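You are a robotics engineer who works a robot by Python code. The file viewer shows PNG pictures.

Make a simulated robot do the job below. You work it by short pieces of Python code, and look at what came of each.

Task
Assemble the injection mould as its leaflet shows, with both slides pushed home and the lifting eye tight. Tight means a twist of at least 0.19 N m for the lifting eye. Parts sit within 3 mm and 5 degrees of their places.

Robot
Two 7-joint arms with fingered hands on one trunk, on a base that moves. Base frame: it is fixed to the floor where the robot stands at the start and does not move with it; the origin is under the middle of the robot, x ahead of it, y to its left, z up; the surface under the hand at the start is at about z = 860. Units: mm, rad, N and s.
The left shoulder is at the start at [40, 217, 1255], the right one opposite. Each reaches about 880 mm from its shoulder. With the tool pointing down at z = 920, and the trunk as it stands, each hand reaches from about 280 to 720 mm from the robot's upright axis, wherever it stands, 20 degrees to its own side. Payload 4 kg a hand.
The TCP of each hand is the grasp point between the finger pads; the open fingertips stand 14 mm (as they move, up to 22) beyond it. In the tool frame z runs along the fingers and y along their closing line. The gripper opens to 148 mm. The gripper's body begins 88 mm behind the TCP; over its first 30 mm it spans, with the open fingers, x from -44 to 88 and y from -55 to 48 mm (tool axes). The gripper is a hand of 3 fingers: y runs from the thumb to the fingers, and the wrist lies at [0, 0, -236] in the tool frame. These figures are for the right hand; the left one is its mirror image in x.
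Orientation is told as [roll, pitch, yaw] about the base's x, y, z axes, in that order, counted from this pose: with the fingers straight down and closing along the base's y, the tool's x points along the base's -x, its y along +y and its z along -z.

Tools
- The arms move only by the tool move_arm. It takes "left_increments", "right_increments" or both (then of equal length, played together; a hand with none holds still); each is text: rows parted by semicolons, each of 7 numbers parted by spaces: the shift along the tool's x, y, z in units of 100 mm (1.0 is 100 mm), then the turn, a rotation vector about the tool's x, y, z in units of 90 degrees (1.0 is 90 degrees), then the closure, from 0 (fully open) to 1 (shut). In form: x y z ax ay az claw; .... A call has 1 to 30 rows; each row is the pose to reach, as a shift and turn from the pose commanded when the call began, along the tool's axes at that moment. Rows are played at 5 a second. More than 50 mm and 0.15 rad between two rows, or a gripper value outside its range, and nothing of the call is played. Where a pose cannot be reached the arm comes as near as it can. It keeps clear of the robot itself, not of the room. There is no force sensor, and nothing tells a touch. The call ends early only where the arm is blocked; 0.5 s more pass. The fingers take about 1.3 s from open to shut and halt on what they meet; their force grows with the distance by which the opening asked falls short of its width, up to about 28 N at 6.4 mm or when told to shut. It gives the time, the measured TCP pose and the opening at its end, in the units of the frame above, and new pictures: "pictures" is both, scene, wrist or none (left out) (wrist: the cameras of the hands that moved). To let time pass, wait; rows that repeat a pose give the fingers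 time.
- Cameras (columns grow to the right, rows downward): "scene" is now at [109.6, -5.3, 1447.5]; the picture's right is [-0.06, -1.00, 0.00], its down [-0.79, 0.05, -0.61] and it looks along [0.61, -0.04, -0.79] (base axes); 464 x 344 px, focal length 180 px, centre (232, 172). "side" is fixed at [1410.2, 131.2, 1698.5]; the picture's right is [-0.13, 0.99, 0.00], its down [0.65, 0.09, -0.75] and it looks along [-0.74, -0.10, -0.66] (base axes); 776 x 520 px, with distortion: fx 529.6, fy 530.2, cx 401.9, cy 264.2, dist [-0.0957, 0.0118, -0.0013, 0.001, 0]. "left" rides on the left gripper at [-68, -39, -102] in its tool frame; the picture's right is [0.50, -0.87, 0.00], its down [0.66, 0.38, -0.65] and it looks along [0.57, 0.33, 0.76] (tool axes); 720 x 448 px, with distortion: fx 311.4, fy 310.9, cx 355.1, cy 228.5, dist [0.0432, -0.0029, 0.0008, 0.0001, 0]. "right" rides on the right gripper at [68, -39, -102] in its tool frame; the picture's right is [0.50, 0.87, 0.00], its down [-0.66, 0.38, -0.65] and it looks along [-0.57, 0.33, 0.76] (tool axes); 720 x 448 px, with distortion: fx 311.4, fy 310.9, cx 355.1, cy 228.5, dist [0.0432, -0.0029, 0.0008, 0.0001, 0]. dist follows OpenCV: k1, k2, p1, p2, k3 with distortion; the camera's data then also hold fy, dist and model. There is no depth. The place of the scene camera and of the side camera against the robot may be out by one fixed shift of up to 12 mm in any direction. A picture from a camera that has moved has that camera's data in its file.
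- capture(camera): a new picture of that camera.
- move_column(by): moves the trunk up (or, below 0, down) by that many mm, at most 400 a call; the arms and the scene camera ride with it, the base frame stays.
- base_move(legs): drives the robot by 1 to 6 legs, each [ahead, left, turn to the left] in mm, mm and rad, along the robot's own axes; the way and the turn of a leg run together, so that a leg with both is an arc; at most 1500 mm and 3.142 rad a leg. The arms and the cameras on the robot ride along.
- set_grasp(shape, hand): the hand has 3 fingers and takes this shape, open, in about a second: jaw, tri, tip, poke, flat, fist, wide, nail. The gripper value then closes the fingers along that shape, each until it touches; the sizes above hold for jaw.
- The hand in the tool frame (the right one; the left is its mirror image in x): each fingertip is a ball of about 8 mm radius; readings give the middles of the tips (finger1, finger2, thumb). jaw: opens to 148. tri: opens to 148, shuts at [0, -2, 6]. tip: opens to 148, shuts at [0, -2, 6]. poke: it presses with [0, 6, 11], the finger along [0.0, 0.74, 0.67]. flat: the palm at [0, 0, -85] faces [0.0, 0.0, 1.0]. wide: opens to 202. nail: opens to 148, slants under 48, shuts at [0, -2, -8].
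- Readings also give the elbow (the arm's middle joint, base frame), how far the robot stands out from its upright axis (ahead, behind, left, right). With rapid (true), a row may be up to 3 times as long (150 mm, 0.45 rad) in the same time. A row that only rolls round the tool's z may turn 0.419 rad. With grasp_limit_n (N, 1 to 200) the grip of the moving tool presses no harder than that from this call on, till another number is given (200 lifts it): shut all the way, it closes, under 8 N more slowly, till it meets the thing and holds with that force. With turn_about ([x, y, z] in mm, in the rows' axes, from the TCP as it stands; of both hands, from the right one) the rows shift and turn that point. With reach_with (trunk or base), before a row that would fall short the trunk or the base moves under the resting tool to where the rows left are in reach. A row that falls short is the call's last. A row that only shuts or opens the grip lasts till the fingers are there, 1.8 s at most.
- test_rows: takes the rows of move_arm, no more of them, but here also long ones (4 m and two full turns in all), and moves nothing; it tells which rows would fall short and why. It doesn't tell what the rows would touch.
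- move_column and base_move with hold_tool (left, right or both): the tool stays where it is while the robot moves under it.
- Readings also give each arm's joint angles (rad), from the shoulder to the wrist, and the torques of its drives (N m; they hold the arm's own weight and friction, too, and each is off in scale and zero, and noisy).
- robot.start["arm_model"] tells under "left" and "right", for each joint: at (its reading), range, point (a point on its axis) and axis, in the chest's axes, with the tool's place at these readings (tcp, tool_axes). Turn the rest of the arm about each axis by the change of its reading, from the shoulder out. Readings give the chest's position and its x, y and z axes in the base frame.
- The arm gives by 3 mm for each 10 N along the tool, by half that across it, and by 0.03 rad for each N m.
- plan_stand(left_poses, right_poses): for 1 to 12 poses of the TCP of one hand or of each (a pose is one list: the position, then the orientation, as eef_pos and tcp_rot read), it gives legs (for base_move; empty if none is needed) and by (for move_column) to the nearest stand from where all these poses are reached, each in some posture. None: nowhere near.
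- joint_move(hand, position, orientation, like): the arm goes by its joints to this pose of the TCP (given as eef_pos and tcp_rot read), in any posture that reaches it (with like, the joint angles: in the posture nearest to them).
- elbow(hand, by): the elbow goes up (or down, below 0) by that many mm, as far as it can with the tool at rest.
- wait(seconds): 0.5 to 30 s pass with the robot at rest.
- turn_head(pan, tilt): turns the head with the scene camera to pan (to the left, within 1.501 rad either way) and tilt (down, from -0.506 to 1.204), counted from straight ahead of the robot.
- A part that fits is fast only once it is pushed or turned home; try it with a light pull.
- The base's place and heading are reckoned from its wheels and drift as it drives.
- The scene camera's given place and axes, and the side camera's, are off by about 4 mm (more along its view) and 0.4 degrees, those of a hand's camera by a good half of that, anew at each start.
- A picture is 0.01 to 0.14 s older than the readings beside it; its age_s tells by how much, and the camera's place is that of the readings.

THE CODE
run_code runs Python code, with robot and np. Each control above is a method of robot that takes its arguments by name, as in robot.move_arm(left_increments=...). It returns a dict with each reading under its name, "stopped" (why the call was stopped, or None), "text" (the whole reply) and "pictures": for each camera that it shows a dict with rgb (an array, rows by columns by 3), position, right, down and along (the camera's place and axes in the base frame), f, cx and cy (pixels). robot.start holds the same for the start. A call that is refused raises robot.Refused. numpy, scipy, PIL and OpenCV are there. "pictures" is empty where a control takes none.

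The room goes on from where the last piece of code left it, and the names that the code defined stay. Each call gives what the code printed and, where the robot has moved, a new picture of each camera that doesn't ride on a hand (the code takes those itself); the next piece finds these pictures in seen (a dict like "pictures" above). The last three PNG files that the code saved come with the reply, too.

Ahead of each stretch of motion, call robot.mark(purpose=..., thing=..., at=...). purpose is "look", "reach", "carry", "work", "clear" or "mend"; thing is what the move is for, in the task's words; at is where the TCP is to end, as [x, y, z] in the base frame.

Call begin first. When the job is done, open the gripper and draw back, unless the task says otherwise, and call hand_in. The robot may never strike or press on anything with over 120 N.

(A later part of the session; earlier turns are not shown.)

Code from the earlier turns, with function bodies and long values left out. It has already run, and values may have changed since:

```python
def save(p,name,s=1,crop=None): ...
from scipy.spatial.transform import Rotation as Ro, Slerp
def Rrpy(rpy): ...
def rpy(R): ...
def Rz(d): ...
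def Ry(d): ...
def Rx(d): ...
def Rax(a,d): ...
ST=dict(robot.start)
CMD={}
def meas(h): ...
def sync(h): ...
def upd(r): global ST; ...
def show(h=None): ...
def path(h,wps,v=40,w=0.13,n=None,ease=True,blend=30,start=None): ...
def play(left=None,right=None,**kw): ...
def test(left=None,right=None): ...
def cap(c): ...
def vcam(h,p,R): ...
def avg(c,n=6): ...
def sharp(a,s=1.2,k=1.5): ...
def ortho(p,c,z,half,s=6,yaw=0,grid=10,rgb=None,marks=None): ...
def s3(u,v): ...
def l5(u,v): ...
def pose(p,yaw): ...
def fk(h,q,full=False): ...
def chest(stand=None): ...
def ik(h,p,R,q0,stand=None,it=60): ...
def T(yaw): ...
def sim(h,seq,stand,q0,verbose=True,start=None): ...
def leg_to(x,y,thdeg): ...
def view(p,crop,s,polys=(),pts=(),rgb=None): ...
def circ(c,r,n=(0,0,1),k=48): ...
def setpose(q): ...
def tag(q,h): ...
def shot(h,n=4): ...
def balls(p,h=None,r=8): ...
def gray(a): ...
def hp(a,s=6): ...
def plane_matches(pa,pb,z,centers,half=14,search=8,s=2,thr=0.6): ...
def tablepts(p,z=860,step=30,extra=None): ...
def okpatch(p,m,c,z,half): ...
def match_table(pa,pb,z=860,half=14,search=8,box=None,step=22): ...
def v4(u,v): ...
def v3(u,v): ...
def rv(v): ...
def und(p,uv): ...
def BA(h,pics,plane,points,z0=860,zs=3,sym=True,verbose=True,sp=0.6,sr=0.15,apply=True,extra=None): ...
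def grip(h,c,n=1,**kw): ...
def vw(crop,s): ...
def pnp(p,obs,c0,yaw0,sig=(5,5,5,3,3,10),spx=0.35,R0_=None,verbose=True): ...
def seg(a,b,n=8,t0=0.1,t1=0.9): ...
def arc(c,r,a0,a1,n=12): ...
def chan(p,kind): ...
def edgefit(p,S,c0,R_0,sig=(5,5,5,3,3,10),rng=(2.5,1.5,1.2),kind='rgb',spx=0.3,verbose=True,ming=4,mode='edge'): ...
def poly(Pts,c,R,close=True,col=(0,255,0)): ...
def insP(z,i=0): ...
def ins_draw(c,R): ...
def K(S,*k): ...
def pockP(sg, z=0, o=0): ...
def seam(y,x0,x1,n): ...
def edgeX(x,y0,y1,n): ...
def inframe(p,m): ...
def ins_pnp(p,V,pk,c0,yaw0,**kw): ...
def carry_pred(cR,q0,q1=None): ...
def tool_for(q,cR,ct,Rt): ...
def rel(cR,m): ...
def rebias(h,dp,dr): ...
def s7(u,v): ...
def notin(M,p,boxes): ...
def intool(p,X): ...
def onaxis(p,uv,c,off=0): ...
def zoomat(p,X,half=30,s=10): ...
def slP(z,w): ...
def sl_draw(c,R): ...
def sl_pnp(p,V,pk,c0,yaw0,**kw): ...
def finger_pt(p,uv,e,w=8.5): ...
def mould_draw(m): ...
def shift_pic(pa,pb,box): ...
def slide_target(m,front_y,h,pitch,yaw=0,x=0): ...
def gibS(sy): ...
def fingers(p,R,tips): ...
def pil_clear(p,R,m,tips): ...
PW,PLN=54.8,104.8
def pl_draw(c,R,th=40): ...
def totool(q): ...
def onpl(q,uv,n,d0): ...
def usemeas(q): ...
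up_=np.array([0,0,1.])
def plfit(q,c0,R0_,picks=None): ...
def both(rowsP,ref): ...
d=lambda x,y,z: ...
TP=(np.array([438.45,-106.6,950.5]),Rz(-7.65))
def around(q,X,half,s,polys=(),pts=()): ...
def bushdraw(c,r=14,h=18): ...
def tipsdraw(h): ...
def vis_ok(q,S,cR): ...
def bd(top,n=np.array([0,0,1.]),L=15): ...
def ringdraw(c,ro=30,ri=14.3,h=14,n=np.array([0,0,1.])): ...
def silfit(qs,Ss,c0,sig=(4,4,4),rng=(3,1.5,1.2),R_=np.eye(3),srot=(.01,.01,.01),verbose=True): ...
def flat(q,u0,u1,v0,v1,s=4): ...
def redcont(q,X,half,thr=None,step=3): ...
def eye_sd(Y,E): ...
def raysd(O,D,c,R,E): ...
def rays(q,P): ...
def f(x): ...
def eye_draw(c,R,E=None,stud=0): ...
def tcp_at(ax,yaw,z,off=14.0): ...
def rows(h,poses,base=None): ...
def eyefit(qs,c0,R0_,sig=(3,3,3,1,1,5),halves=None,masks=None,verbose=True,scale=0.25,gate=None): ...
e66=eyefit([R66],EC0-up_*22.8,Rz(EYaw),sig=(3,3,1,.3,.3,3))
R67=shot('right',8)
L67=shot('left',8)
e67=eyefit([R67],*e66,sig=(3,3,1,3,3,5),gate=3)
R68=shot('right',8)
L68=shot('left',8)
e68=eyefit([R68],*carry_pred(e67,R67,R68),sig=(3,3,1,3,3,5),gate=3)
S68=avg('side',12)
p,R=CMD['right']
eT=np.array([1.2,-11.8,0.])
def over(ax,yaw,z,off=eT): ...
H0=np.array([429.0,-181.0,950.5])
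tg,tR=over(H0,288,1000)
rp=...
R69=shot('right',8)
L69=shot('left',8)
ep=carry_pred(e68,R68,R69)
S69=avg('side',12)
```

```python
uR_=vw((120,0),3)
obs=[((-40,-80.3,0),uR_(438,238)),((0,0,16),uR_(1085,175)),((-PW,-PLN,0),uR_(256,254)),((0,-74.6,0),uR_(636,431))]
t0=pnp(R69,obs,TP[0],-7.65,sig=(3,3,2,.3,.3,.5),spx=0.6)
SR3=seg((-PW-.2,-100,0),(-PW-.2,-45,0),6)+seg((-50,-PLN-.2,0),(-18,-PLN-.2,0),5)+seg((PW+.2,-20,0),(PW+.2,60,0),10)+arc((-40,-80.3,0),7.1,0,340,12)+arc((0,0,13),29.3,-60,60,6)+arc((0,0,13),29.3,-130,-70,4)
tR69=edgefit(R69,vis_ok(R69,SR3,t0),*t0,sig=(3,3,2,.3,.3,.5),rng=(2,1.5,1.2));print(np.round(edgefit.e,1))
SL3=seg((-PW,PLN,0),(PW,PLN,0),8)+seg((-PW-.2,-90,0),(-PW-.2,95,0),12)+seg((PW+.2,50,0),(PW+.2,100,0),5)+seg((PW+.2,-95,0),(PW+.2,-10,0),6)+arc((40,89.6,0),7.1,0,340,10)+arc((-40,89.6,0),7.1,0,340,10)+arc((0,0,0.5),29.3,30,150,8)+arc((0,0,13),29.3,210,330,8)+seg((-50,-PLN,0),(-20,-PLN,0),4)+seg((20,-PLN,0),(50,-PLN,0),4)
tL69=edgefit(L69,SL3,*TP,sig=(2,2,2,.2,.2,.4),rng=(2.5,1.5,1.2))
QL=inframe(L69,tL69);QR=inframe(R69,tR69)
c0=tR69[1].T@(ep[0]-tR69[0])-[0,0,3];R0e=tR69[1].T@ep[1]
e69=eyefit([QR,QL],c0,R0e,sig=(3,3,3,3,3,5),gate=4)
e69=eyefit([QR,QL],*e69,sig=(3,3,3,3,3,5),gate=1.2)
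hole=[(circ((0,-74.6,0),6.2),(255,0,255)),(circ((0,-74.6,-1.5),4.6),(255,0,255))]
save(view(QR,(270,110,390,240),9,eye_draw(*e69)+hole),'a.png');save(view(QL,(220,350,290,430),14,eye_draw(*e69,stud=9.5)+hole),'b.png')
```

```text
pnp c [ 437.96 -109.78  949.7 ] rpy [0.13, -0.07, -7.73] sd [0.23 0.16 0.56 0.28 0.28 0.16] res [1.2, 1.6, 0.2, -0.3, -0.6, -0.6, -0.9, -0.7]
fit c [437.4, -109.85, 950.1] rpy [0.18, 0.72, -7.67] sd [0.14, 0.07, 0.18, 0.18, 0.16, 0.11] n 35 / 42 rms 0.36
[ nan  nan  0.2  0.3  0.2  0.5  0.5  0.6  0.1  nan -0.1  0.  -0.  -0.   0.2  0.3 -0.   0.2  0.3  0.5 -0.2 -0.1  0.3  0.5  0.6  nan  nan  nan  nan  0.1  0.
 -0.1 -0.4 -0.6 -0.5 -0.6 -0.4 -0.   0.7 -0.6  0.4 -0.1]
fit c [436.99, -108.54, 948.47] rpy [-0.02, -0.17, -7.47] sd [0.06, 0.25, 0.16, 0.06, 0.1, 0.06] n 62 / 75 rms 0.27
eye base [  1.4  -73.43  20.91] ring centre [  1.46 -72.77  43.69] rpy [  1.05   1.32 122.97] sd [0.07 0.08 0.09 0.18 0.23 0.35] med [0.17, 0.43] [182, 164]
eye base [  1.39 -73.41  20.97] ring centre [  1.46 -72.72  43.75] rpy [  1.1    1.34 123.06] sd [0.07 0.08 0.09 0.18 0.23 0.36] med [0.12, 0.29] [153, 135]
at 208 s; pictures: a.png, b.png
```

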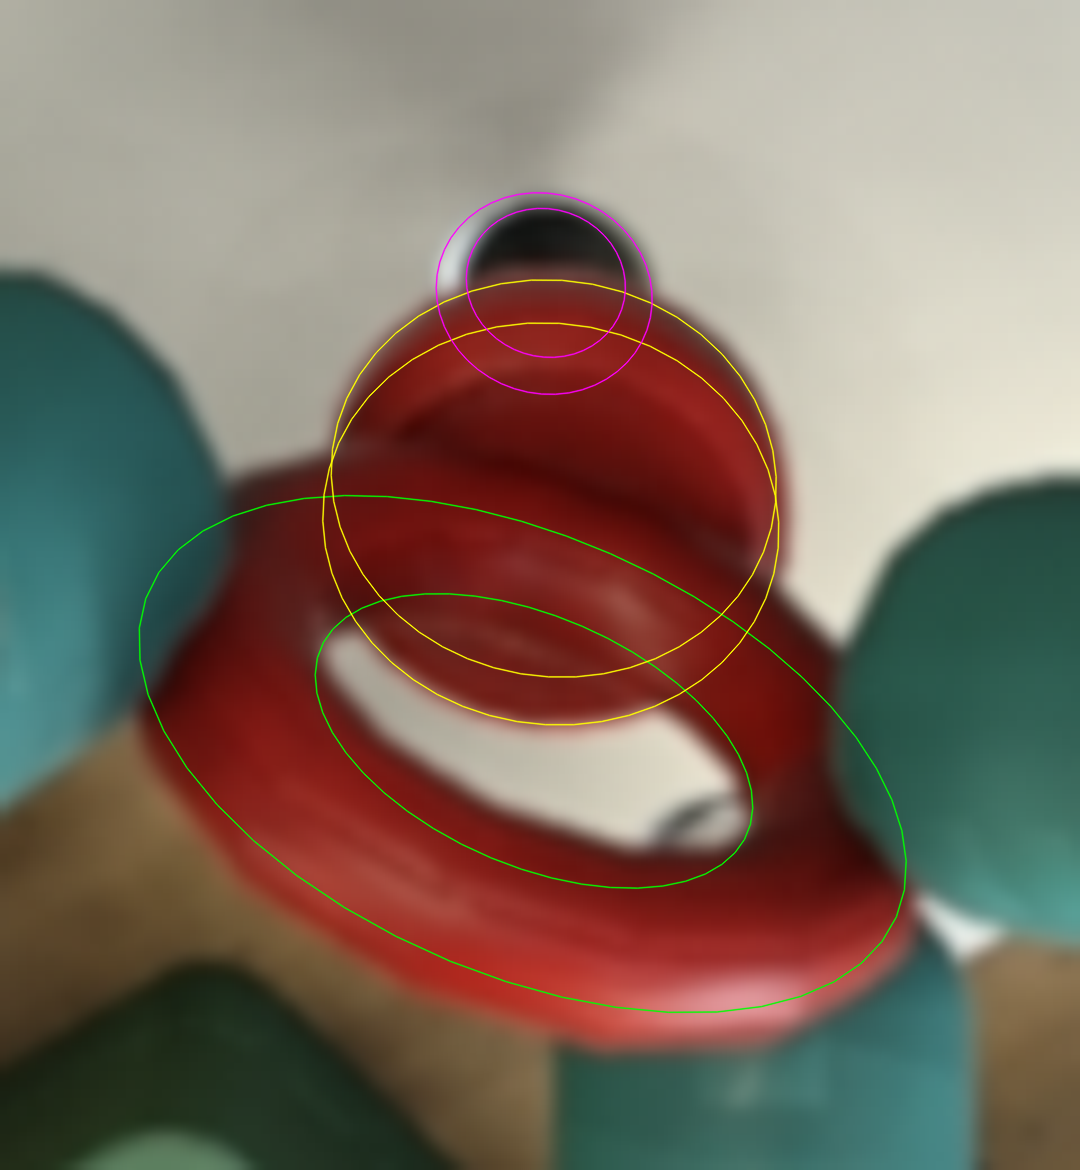

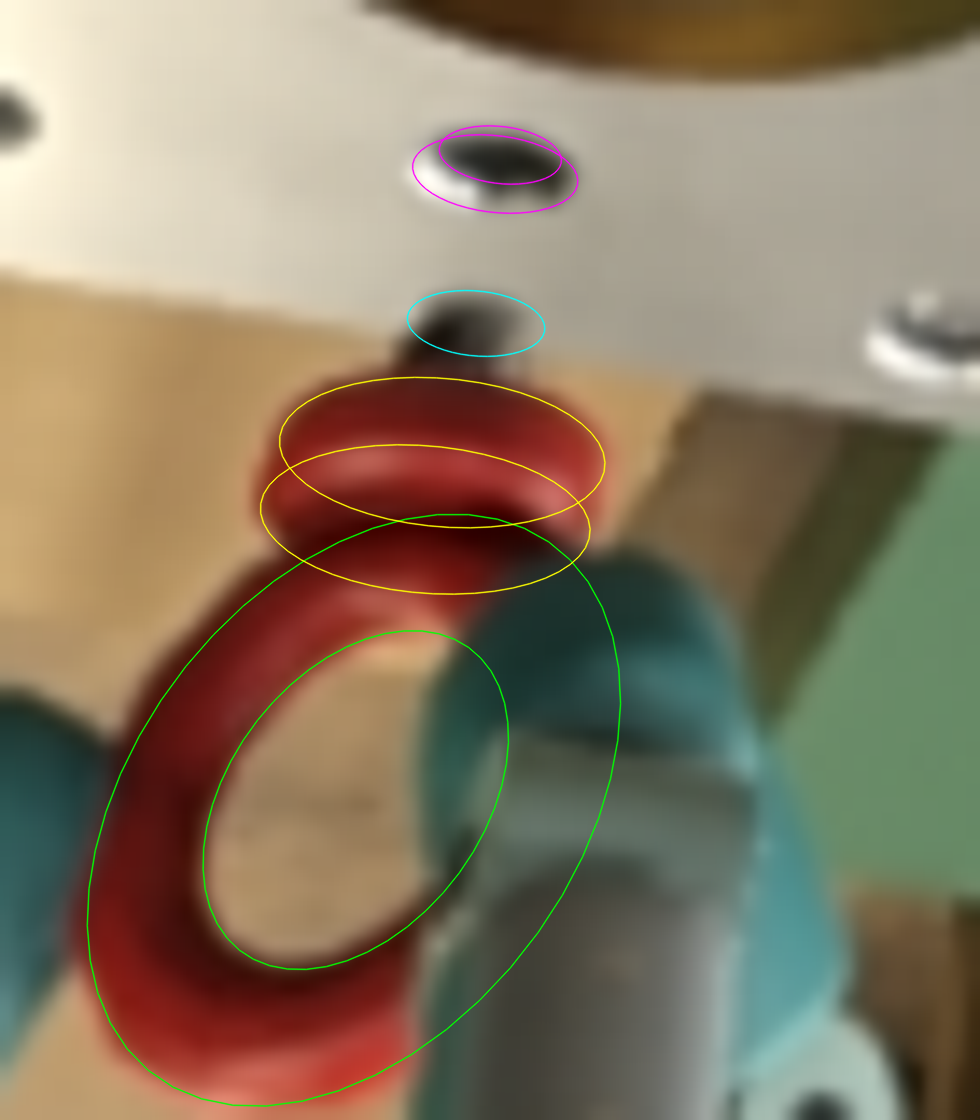

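```python
def toW(cR,m): return m[0]+m[1]@cR[0],m[1]@cR[1]
eW=toW(e69,tR69);p,R=CMD['right']
eTool=(R.T@(eW[0]-p),R.T@eW[1]);print('eye base in tool',eTool[0],'axis',eTool[1][:,2])
FR=(tR69[0],Rz(-7.67))
HW=tR69[0]+tR69[1]@np.array([0,-74.6,0]);print(HW)
ey0=np.degrees(np.arctan2(eW[1][1,0],eW[1][0,0]));print(ey0)
def eye_pose(h,yaw,dxy=(0,0),eTool_=None):
    eT_=eTool_ or eTool
    Re=Rz(yaw);Rt=Re@eT_[1].T;return HW+[dxy[0],dxy[1],h]-Rt@eT_[0],Rt
a=eye_pose(17,ey0);print(a[0]-p,np.degrees(rpy(a[1])))
rp=[((p+a[0])/2+[0,0,0.5],Slerp([0,1],Ro.from_matrix([R,a[1]]))(0.6).as_matrix(),1.0)]+[(*eye_pose(h,ey0),1.0) for h in(16.5,13.5,10.5,8,6.5)]
r=play(right=rp)
show('right');print(ST['right_fingertips'],ST['right_joint torques'])
def look_eye(guess,tag,tR0):
    Rq=shot('right',8);Lq=shot('left',8)
    tL=edgefit(Lq,SL3,*tL69,sig=(2,2,2,.2,.2,.4),rng=(2.5,1.5,1.2),verbose=False)
    globals()['R'+tag]=Rq;globals()['L'+tag]=Lq
    return Rq,Lq,tL
Rq,Lq,tL70=look_eye(None,'70',tR69)
tR70=edgefit(Rq,vis_ok(Rq,SR3,tR69),*tR69,sig=(3,3,2,.3,.3,.5),rng=(4,2,1.2))
QL=inframe(Lq,tL70);QR=inframe(Rq,tR70)
e70=eyefit([QR,QL],np.array([0,-74.6,6.5]),Rz(ey0+7.67),sig=(3,3,3,3,3,5),gate=3)
e70=eyefit([QR,QL],*e70,sig=(3,3,3,3,3,5),gate=1.2)
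save(view(QR,(270,110,390,240),9,eye_draw(*e70)+hole),'a.png');save(view(QL,(220,340,290,420),14,eye_draw(*e70)+hole),'b.png')
```

```text
eye base in tool [ -0.66 -12.16  29.18] axis [ 0.02  0.03 -1.  ]
[ 427.45 -183.78  949.86]
115.40508618882323
[-2.36 -1.62 -3.64] [  1.5    1.   -71.98]
right pos [ 439.4 -180.7  987.5] rpy [1.43, 0.97, -71.91] w 31.5 cmd-meas [-1.16  0.59 -1.64] q [1.84, 0.53, -2.02, 2.04, -1.91, 1.38, -2.54] elb [334.3, -427.2, 1324.4]
t 209.4 stopped None base [29.2, -3.8, -0.136] chest [34.3, -3.9, 1250.8]
[[12.5, 5.3, 6.4], [-6.8, 4.6, 4.7], [-0.2, -34.7, 4.8]] [10.97, -0.26, 4.05, 0.36, 0.06, 0.1, 0.03]
shot right cmd [ 438.24 -180.11  985.86] meas-cmd [ 1.16 -0.59  1.64] pic-cmd [ 1.26 -2.23  2.08] rot [-0.04, 0.05, 0.07] [0.0, 0.14, 0.05] w 31.5
shot left cmd [ 470.   90. 1010.] meas-cmd [ 1.1 -3.7 -0.9] pic-cmd [ 1.8  -3.5  -0.78] rot [0.0, 0.16, -0.18] [-0.03, 0.06, -0.23] w 147.6
fit c [437.19, -109.08, 950.0] rpy [0.49, 1.04, -6.96] sd [0.13, 0.09, 0.16, 0.16, 0.16, 0.11] n 25 / 43 rms 0.34
eye base [ -1.21 -75.36   9.08] ring centre [ -1.49 -73.81  31.81] rpy [  1.67   3.58 125.06] sd [0.09 0.09 0.14 0.2  0.25 0.35] med [0.23, 0.83] [176, 127]
eye base [ -1.32 -75.29   9.36] ring centre [ -1.68 -73.73  32.09] rpy [  1.49   3.75 124.76] sd [0.08 0.08 0.12 0.21 0.26 0.36] med [0.18, 0.53] [148, 98]
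at 209 s; pictures: scene, side, a.png, b.png
```

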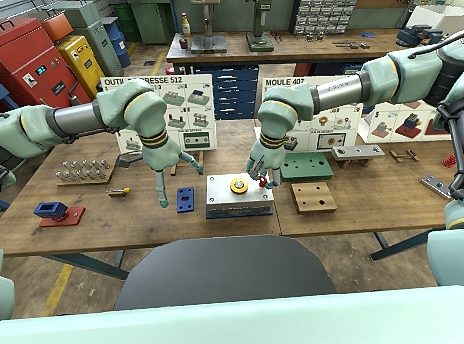

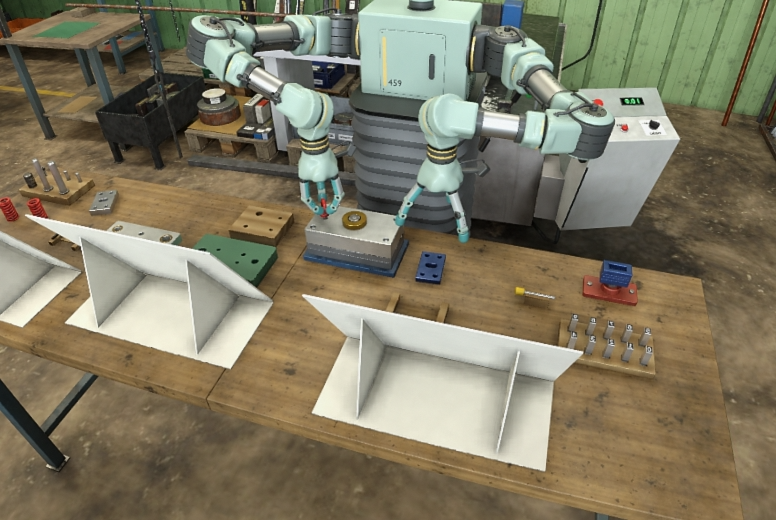

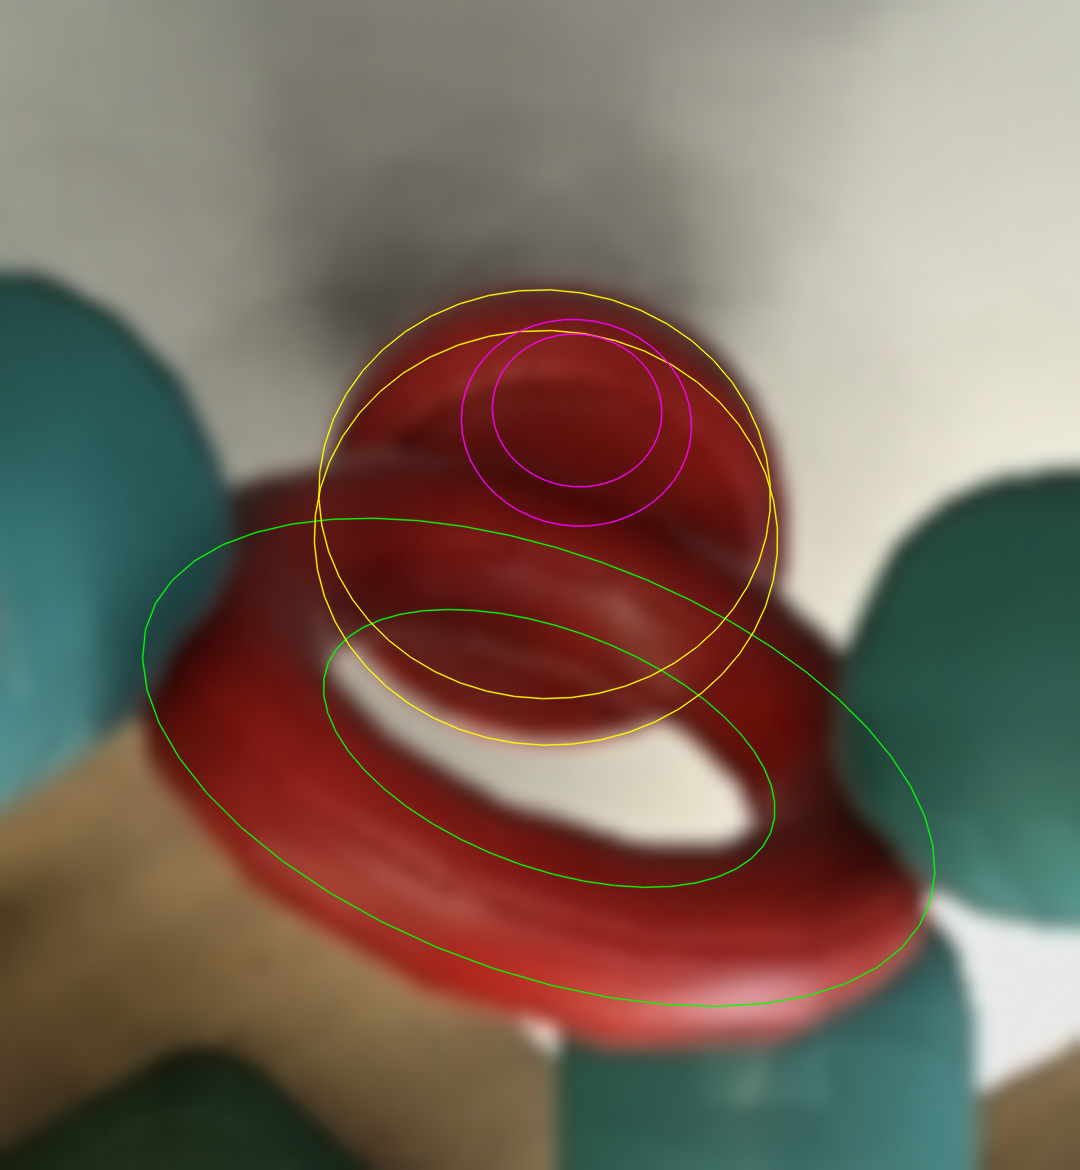

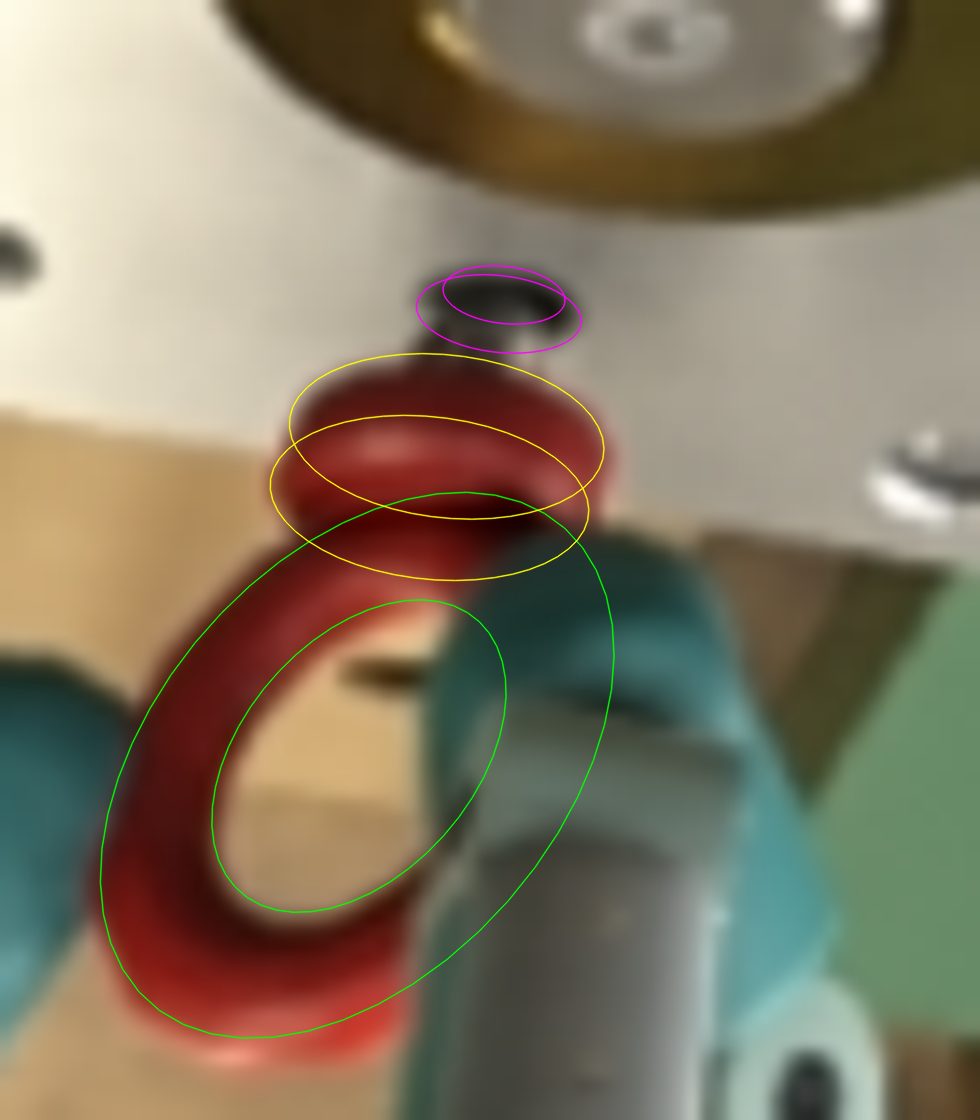

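```python
save(view(R70,(120,0,600,340),3,pl_draw(*tR70)),'a.png')
a=np.hstack([view(L69,(235,345,285,390),14),view(L70,(235,345,285,390),14)])
save(a,'b.png')
SC70=avg('scene',16);S70=avg('side',16)
save(np.hstack([view(S69,(308,195,344,228),19),view(S70,(308,195,344,228),19)]),'c.png')
```

```text
at 209 s; pictures: a.png, b.png, c.png
```

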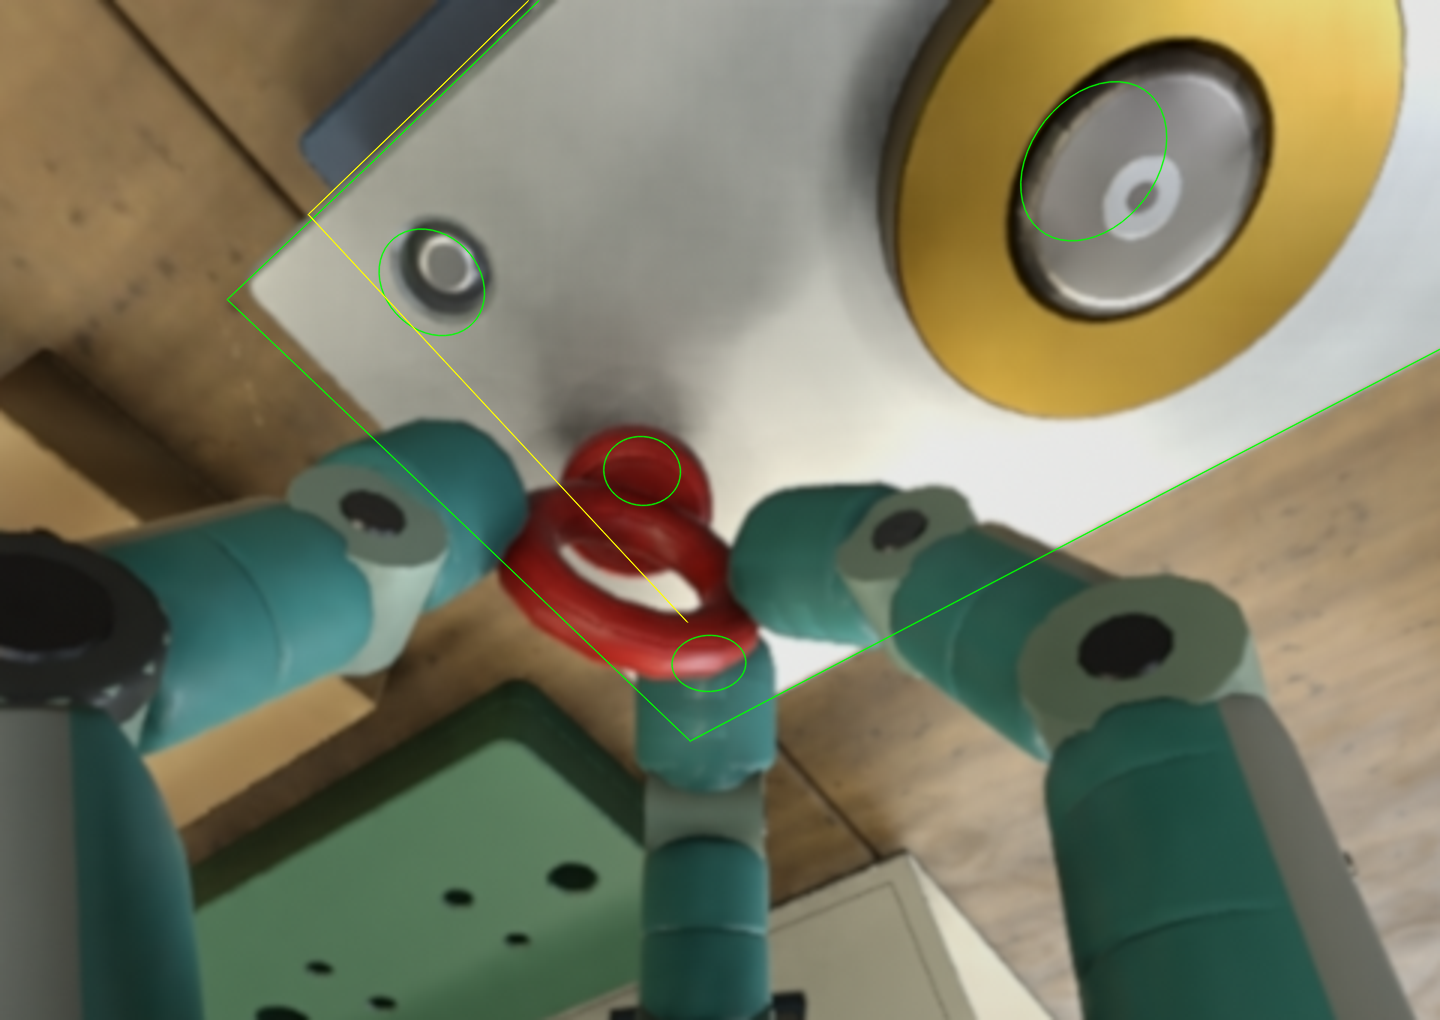

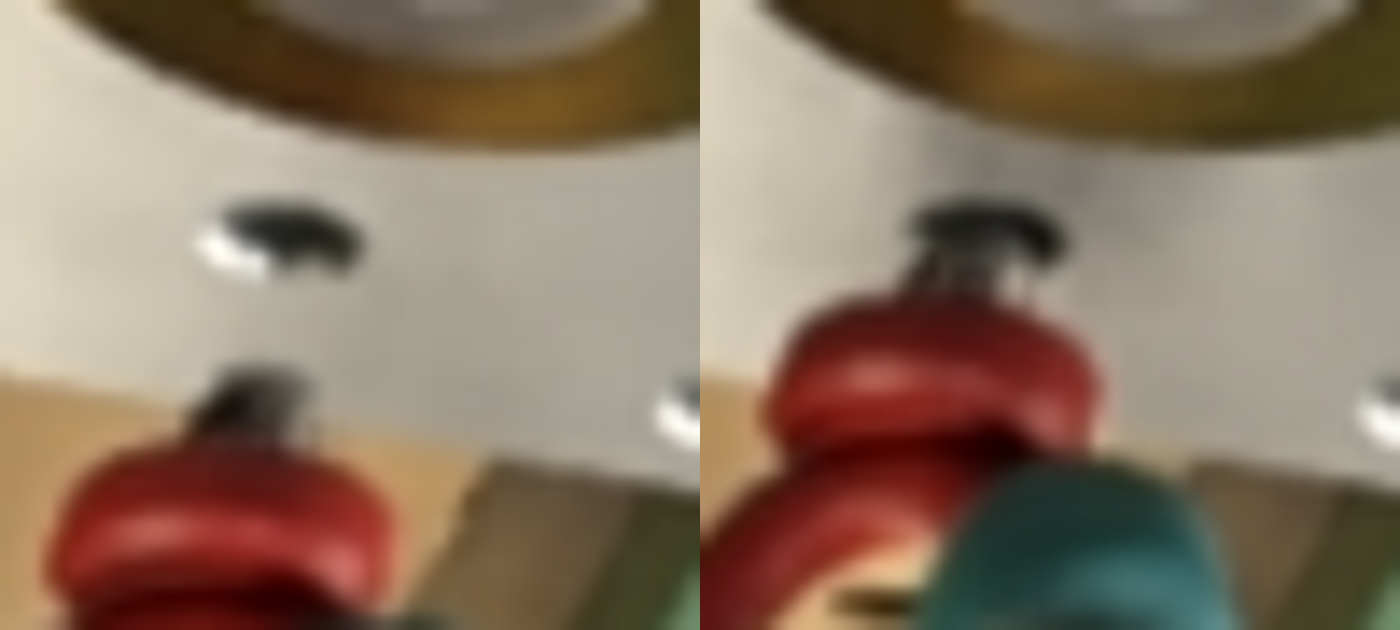

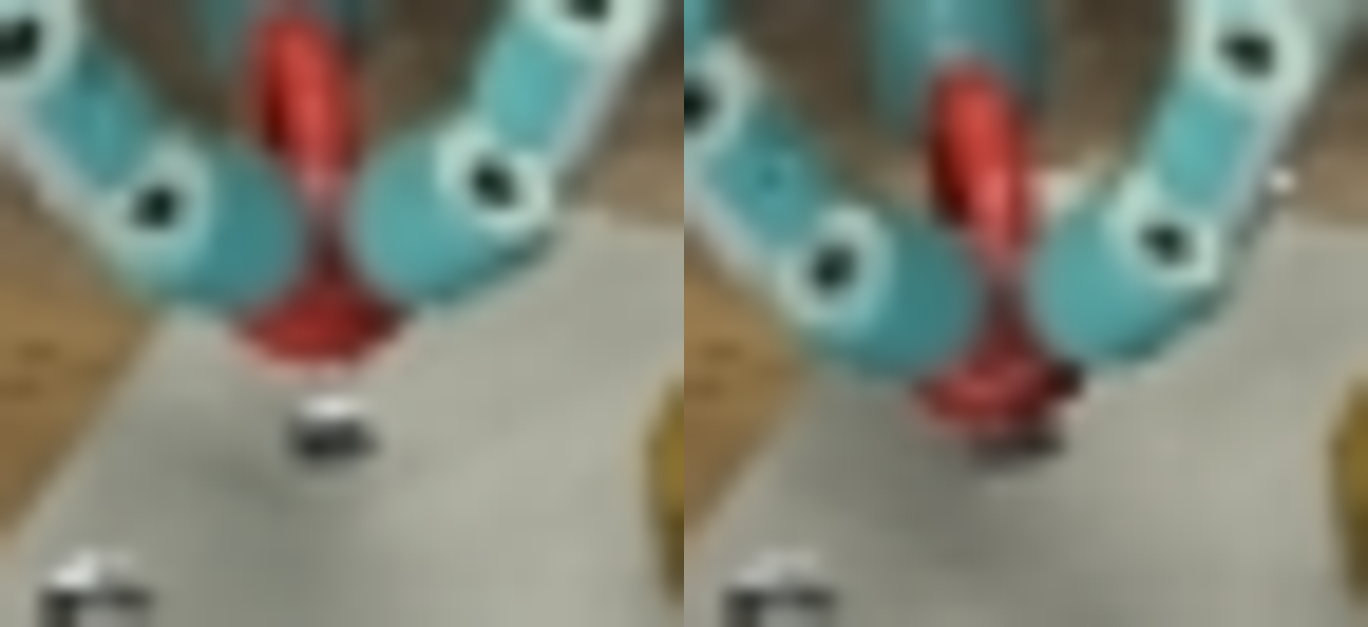

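```python
obs=[((-40,-80.3,0),uR_(445,269)),((0,0,16),uR_(1141,196)),((-PW,-PLN,0),uR_(247,287))]
t0=pnp(R70,obs,tR69[0],0,sig=(3,3,2,.3,.3,.5),spx=0.6,R0_=tR69[1])
tR70=edgefit(R70,vis_ok(R70,SR3,t0),*t0,sig=(3,3,2,.3,.3,.5),rng=(2,1.5,1.2));print(np.round(edgefit.e,1))
QL=inframe(L70,tL70);QR=inframe(R70,tR70)
e70=eyefit([QR,QL],np.array([0,-76,9]),Rz(ey0+7.67),sig=(3,3,3,3,3,5),gate=3)
e70=eyefit([QR,QL],*e70,sig=(3,3,3,3,3,5),gate=1.2)
print('tip',e70[0]-e70[1][:,2]*9.3)
eW=toW(e70,tR70);p,R=CMD['right'];print('in tool',R.T@(eW[0]-p),(R.T@eW[1])[:,2],'before',eTool[0],eTool[1][:,2])
save(view(QR,(270,110,390,240),9,eye_draw(*e70)+hole),'a.png');save(view(QL,(220,340,290,420),14,eye_draw(*e70,stud=9.3)+hole),'b.png')
```

```text
pnp c [ 438.66 -108.03  946.79] rpy [0.38, 0.67, -7.55] sd [0.24 0.16 0.5  0.29 0.3  0.16] res [0.7, 1.1, -0.1, -0.2, -0.7, -0.7]
fit c [439.36, -108.24, 946.94] rpy [0.1, 0.81, -7.75] sd [0.11, 0.06, 0.14, 0.16, 0.13, 0.09] n 34 / 43 rms 0.25
[ 0.1  0.1  0.1 -0.1 -0.1 -0.1  0.2 -0.  -0.4  nan  nan -0.2 -0.1 -0.  -0.1  0.   0.2  0.1 -0.   0.   0.1  nan  nan  nan  0.7  0.  -0.6  0.2  0.8  nan -0.1
  0.5  nan -0.2 -0.   0.1 -0.   0.  -0.2  nan  nan  0.  -0.1]
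eye base [ -1.04 -77.21   9.14] ring centre [ -1.26 -76.4   31.91] rpy [  0.71   1.99 124.6 ] sd [0.07 0.08 0.1  0.18 0.23 0.38] med [0.16, 0.6] [169, 147]
eye base [ -1.02 -77.2    9.15] ring centre [ -1.32 -76.44  31.92] rpy [  0.48   2.   124.32] sd [0.07 0.08 0.1  0.18 0.23 0.37] med [0.14, 0.5] [153, 122]
tip [ -0.9  -77.52  -0.14]
in tool [ -1.67 -11.85  29.56] [ 0.05  0.04 -1.  ] before [ -0.66 -12.16  29.18] [ 0.02  0.03 -1.  ]
at 209 s; pictures: a.png, b.png
```

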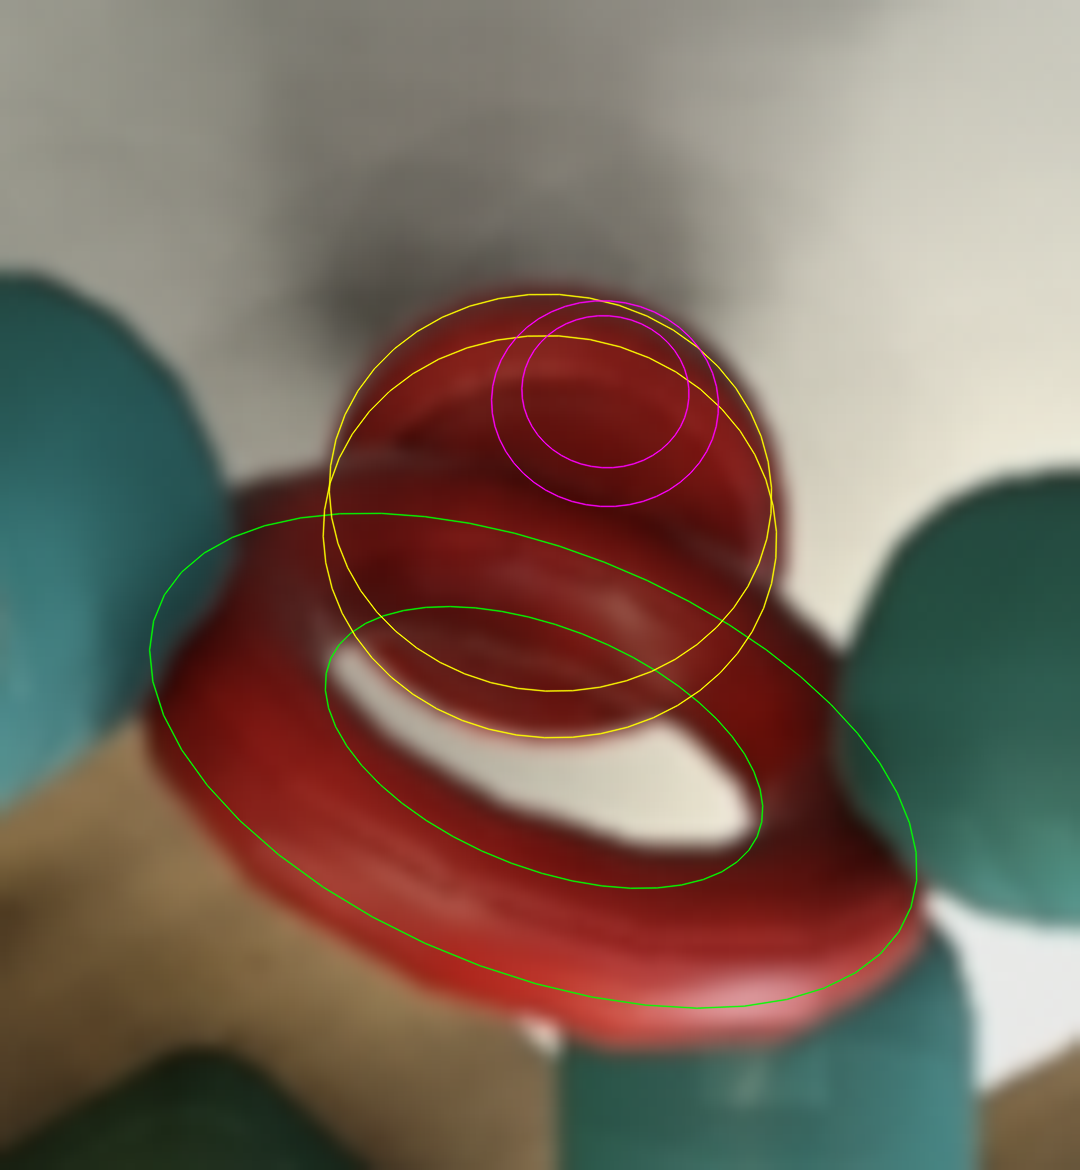

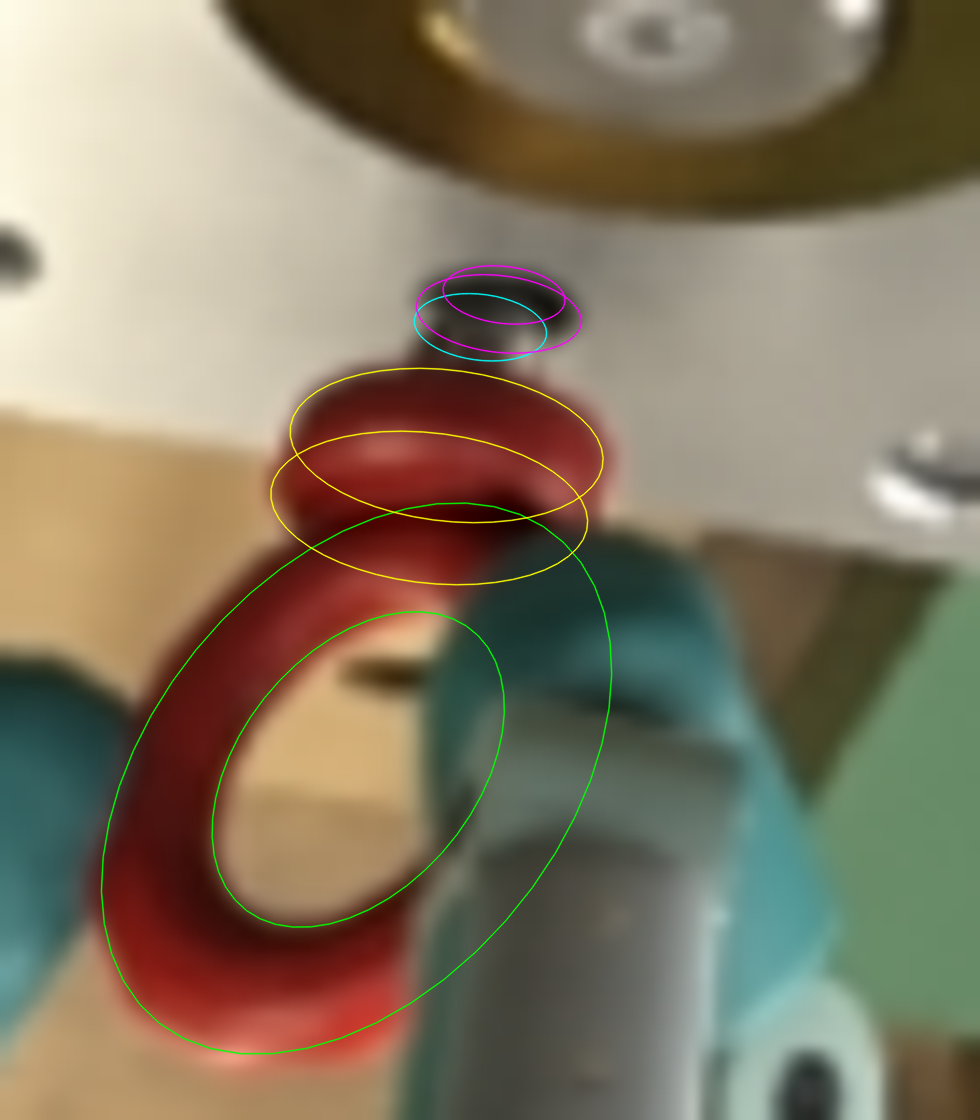

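```python
p,R=CMD['right'];dd=TP[1]@np.array([0.9,2.5,0])
robot.mark(purpose='carry',thing='lifting eye',at=[439,-178,985])
r=play(right=[(p+dd*0.15+up_*4,R,1.0),(p+dd*0.9+up_*5,R,1.0),(p+dd+up_*3.2,R,1.0)])
show('right');print(ST['right_fingertips'],ST['right_joint torques'])
Rq,Lq,tL71=look_eye(None,'71',tR69)
def platefitR(Rq,t,S,n=(4,2.5,1.5,1.2),span=3.0):
    best=None
    for dx in(-span,0,span):
        for dy in(-span,0,span):
            for dz in(-2,2):
                tt=edgefit(Rq,vis_ok(Rq,S,t),t[0]+[dx,dy,dz],t[1],sig=(3,3,2,.3,.3,.4),rng=(2.5,1.5,1.2),verbose=False)
                e=edgefit.e;sc=np.nansum(np.exp(-(e/0.4)**2))
                if best is None or sc>best[0]: best=(sc,tt)
    print('plate',best[1][0],np.degrees(Ro.from_matrix(best[1][1]).as_euler('xyz')),'score %.1f/%d'%(best[0],len(e)));return best[1]
tR71=platefitR(Rq,(np.array([438.4,-109,948.5]),tR70[1]),SR3,span=1.5)
QL=inframe(Lq,tL71);QR=inframe(Rq,tR71)
e71=eyefit([QR,QL],np.array([0,-75,9.5]),e70[1],sig=(3,3,3,3,3,5),gate=3)
e71=eyefit([QR,QL],*e71,sig=(3,3,3,3,3,5),gate=1.2)
print('tip',e71[0]-e71[1][:,2]*9.3)
eW=toW(e71,tR71);p,R=CMD['right'];print('in tool',R.T@(eW[0]-p),(R.T@eW[1])[:,2],'before',eTool[0],eTool[1][:,2])
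save(view(Rq,(120,0,600,340),3,pl_draw(*tR71)),'a.png');save(view(QL,(220,340,290,420),14,eye_draw(*e71,stud=9.3)+hole),'b.png')
```

```text
right pos [ 439.9 -179.7  989.5] rpy [1.2, 1.03, -71.96] w 31.6 cmd-meas [-0.44  1.94 -0.44] q [1.84, 0.53, -2.01, 2.04, -1.9, 1.38, -2.54] elb [335.8, -426.8, 1328.6]
t 210.4 stopped None base [29.2, -3.9, -0.138] chest [34.6, -4.2, 1250.8]
[[12.5, 5.3, 6.4], [-5.3, 4.6, 4.7], [-0.2, -34.7, 4.8]] [12.67, 0.0, 5.14, 0.23, 0.07, -0.24, 0.14]
shot right cmd [ 439.46 -177.76  989.06] meas-cmd [ 0.44 -1.94  0.44] pic-cmd [-0.05 -2.38 -0.  ] rot [-0.06, 0.29, 0.02] [-0.11, 0.31, -0.04] w 31.6
shot left cmd [ 470.   90. 1010.] meas-cmd [ 1.2 -4.  -1. ] pic-cmd [ 1.96 -3.77 -0.81] rot [0.0, 0.16, -0.18] [-0.01, 0.07, -0.25] w 147.6
plate [ 439.98 -107.82  948.26] [ 0.02  0.75 -7.9 ] score 27.8/43
eye base [ -0.24 -75.53  10.35] ring centre [ -0.71 -74.41  33.1 ] rpy [  0.66   2.98 125.3 ] sd [0.07 0.08 0.1  0.18 0.23 0.36] med [0.16, 0.64] [179, 152]
eye base [ -0.27 -75.5   10.43] ring centre [ -0.76 -74.39  33.19] rpy [  0.58   3.   125.15] sd [0.07 0.08 0.1  0.19 0.23 0.36] med [0.13, 0.47] [151, 120]
tip [ -0.07 -75.95   1.15]
in tool [ -2.03 -11.78  30.06] [ 0.06  0.04 -1.  ] before [ -0.66 -12.16  29.18] [ 0.02  0.03 -1.  ]
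at 210 s; pictures: scene, side, a.png, b.png
```

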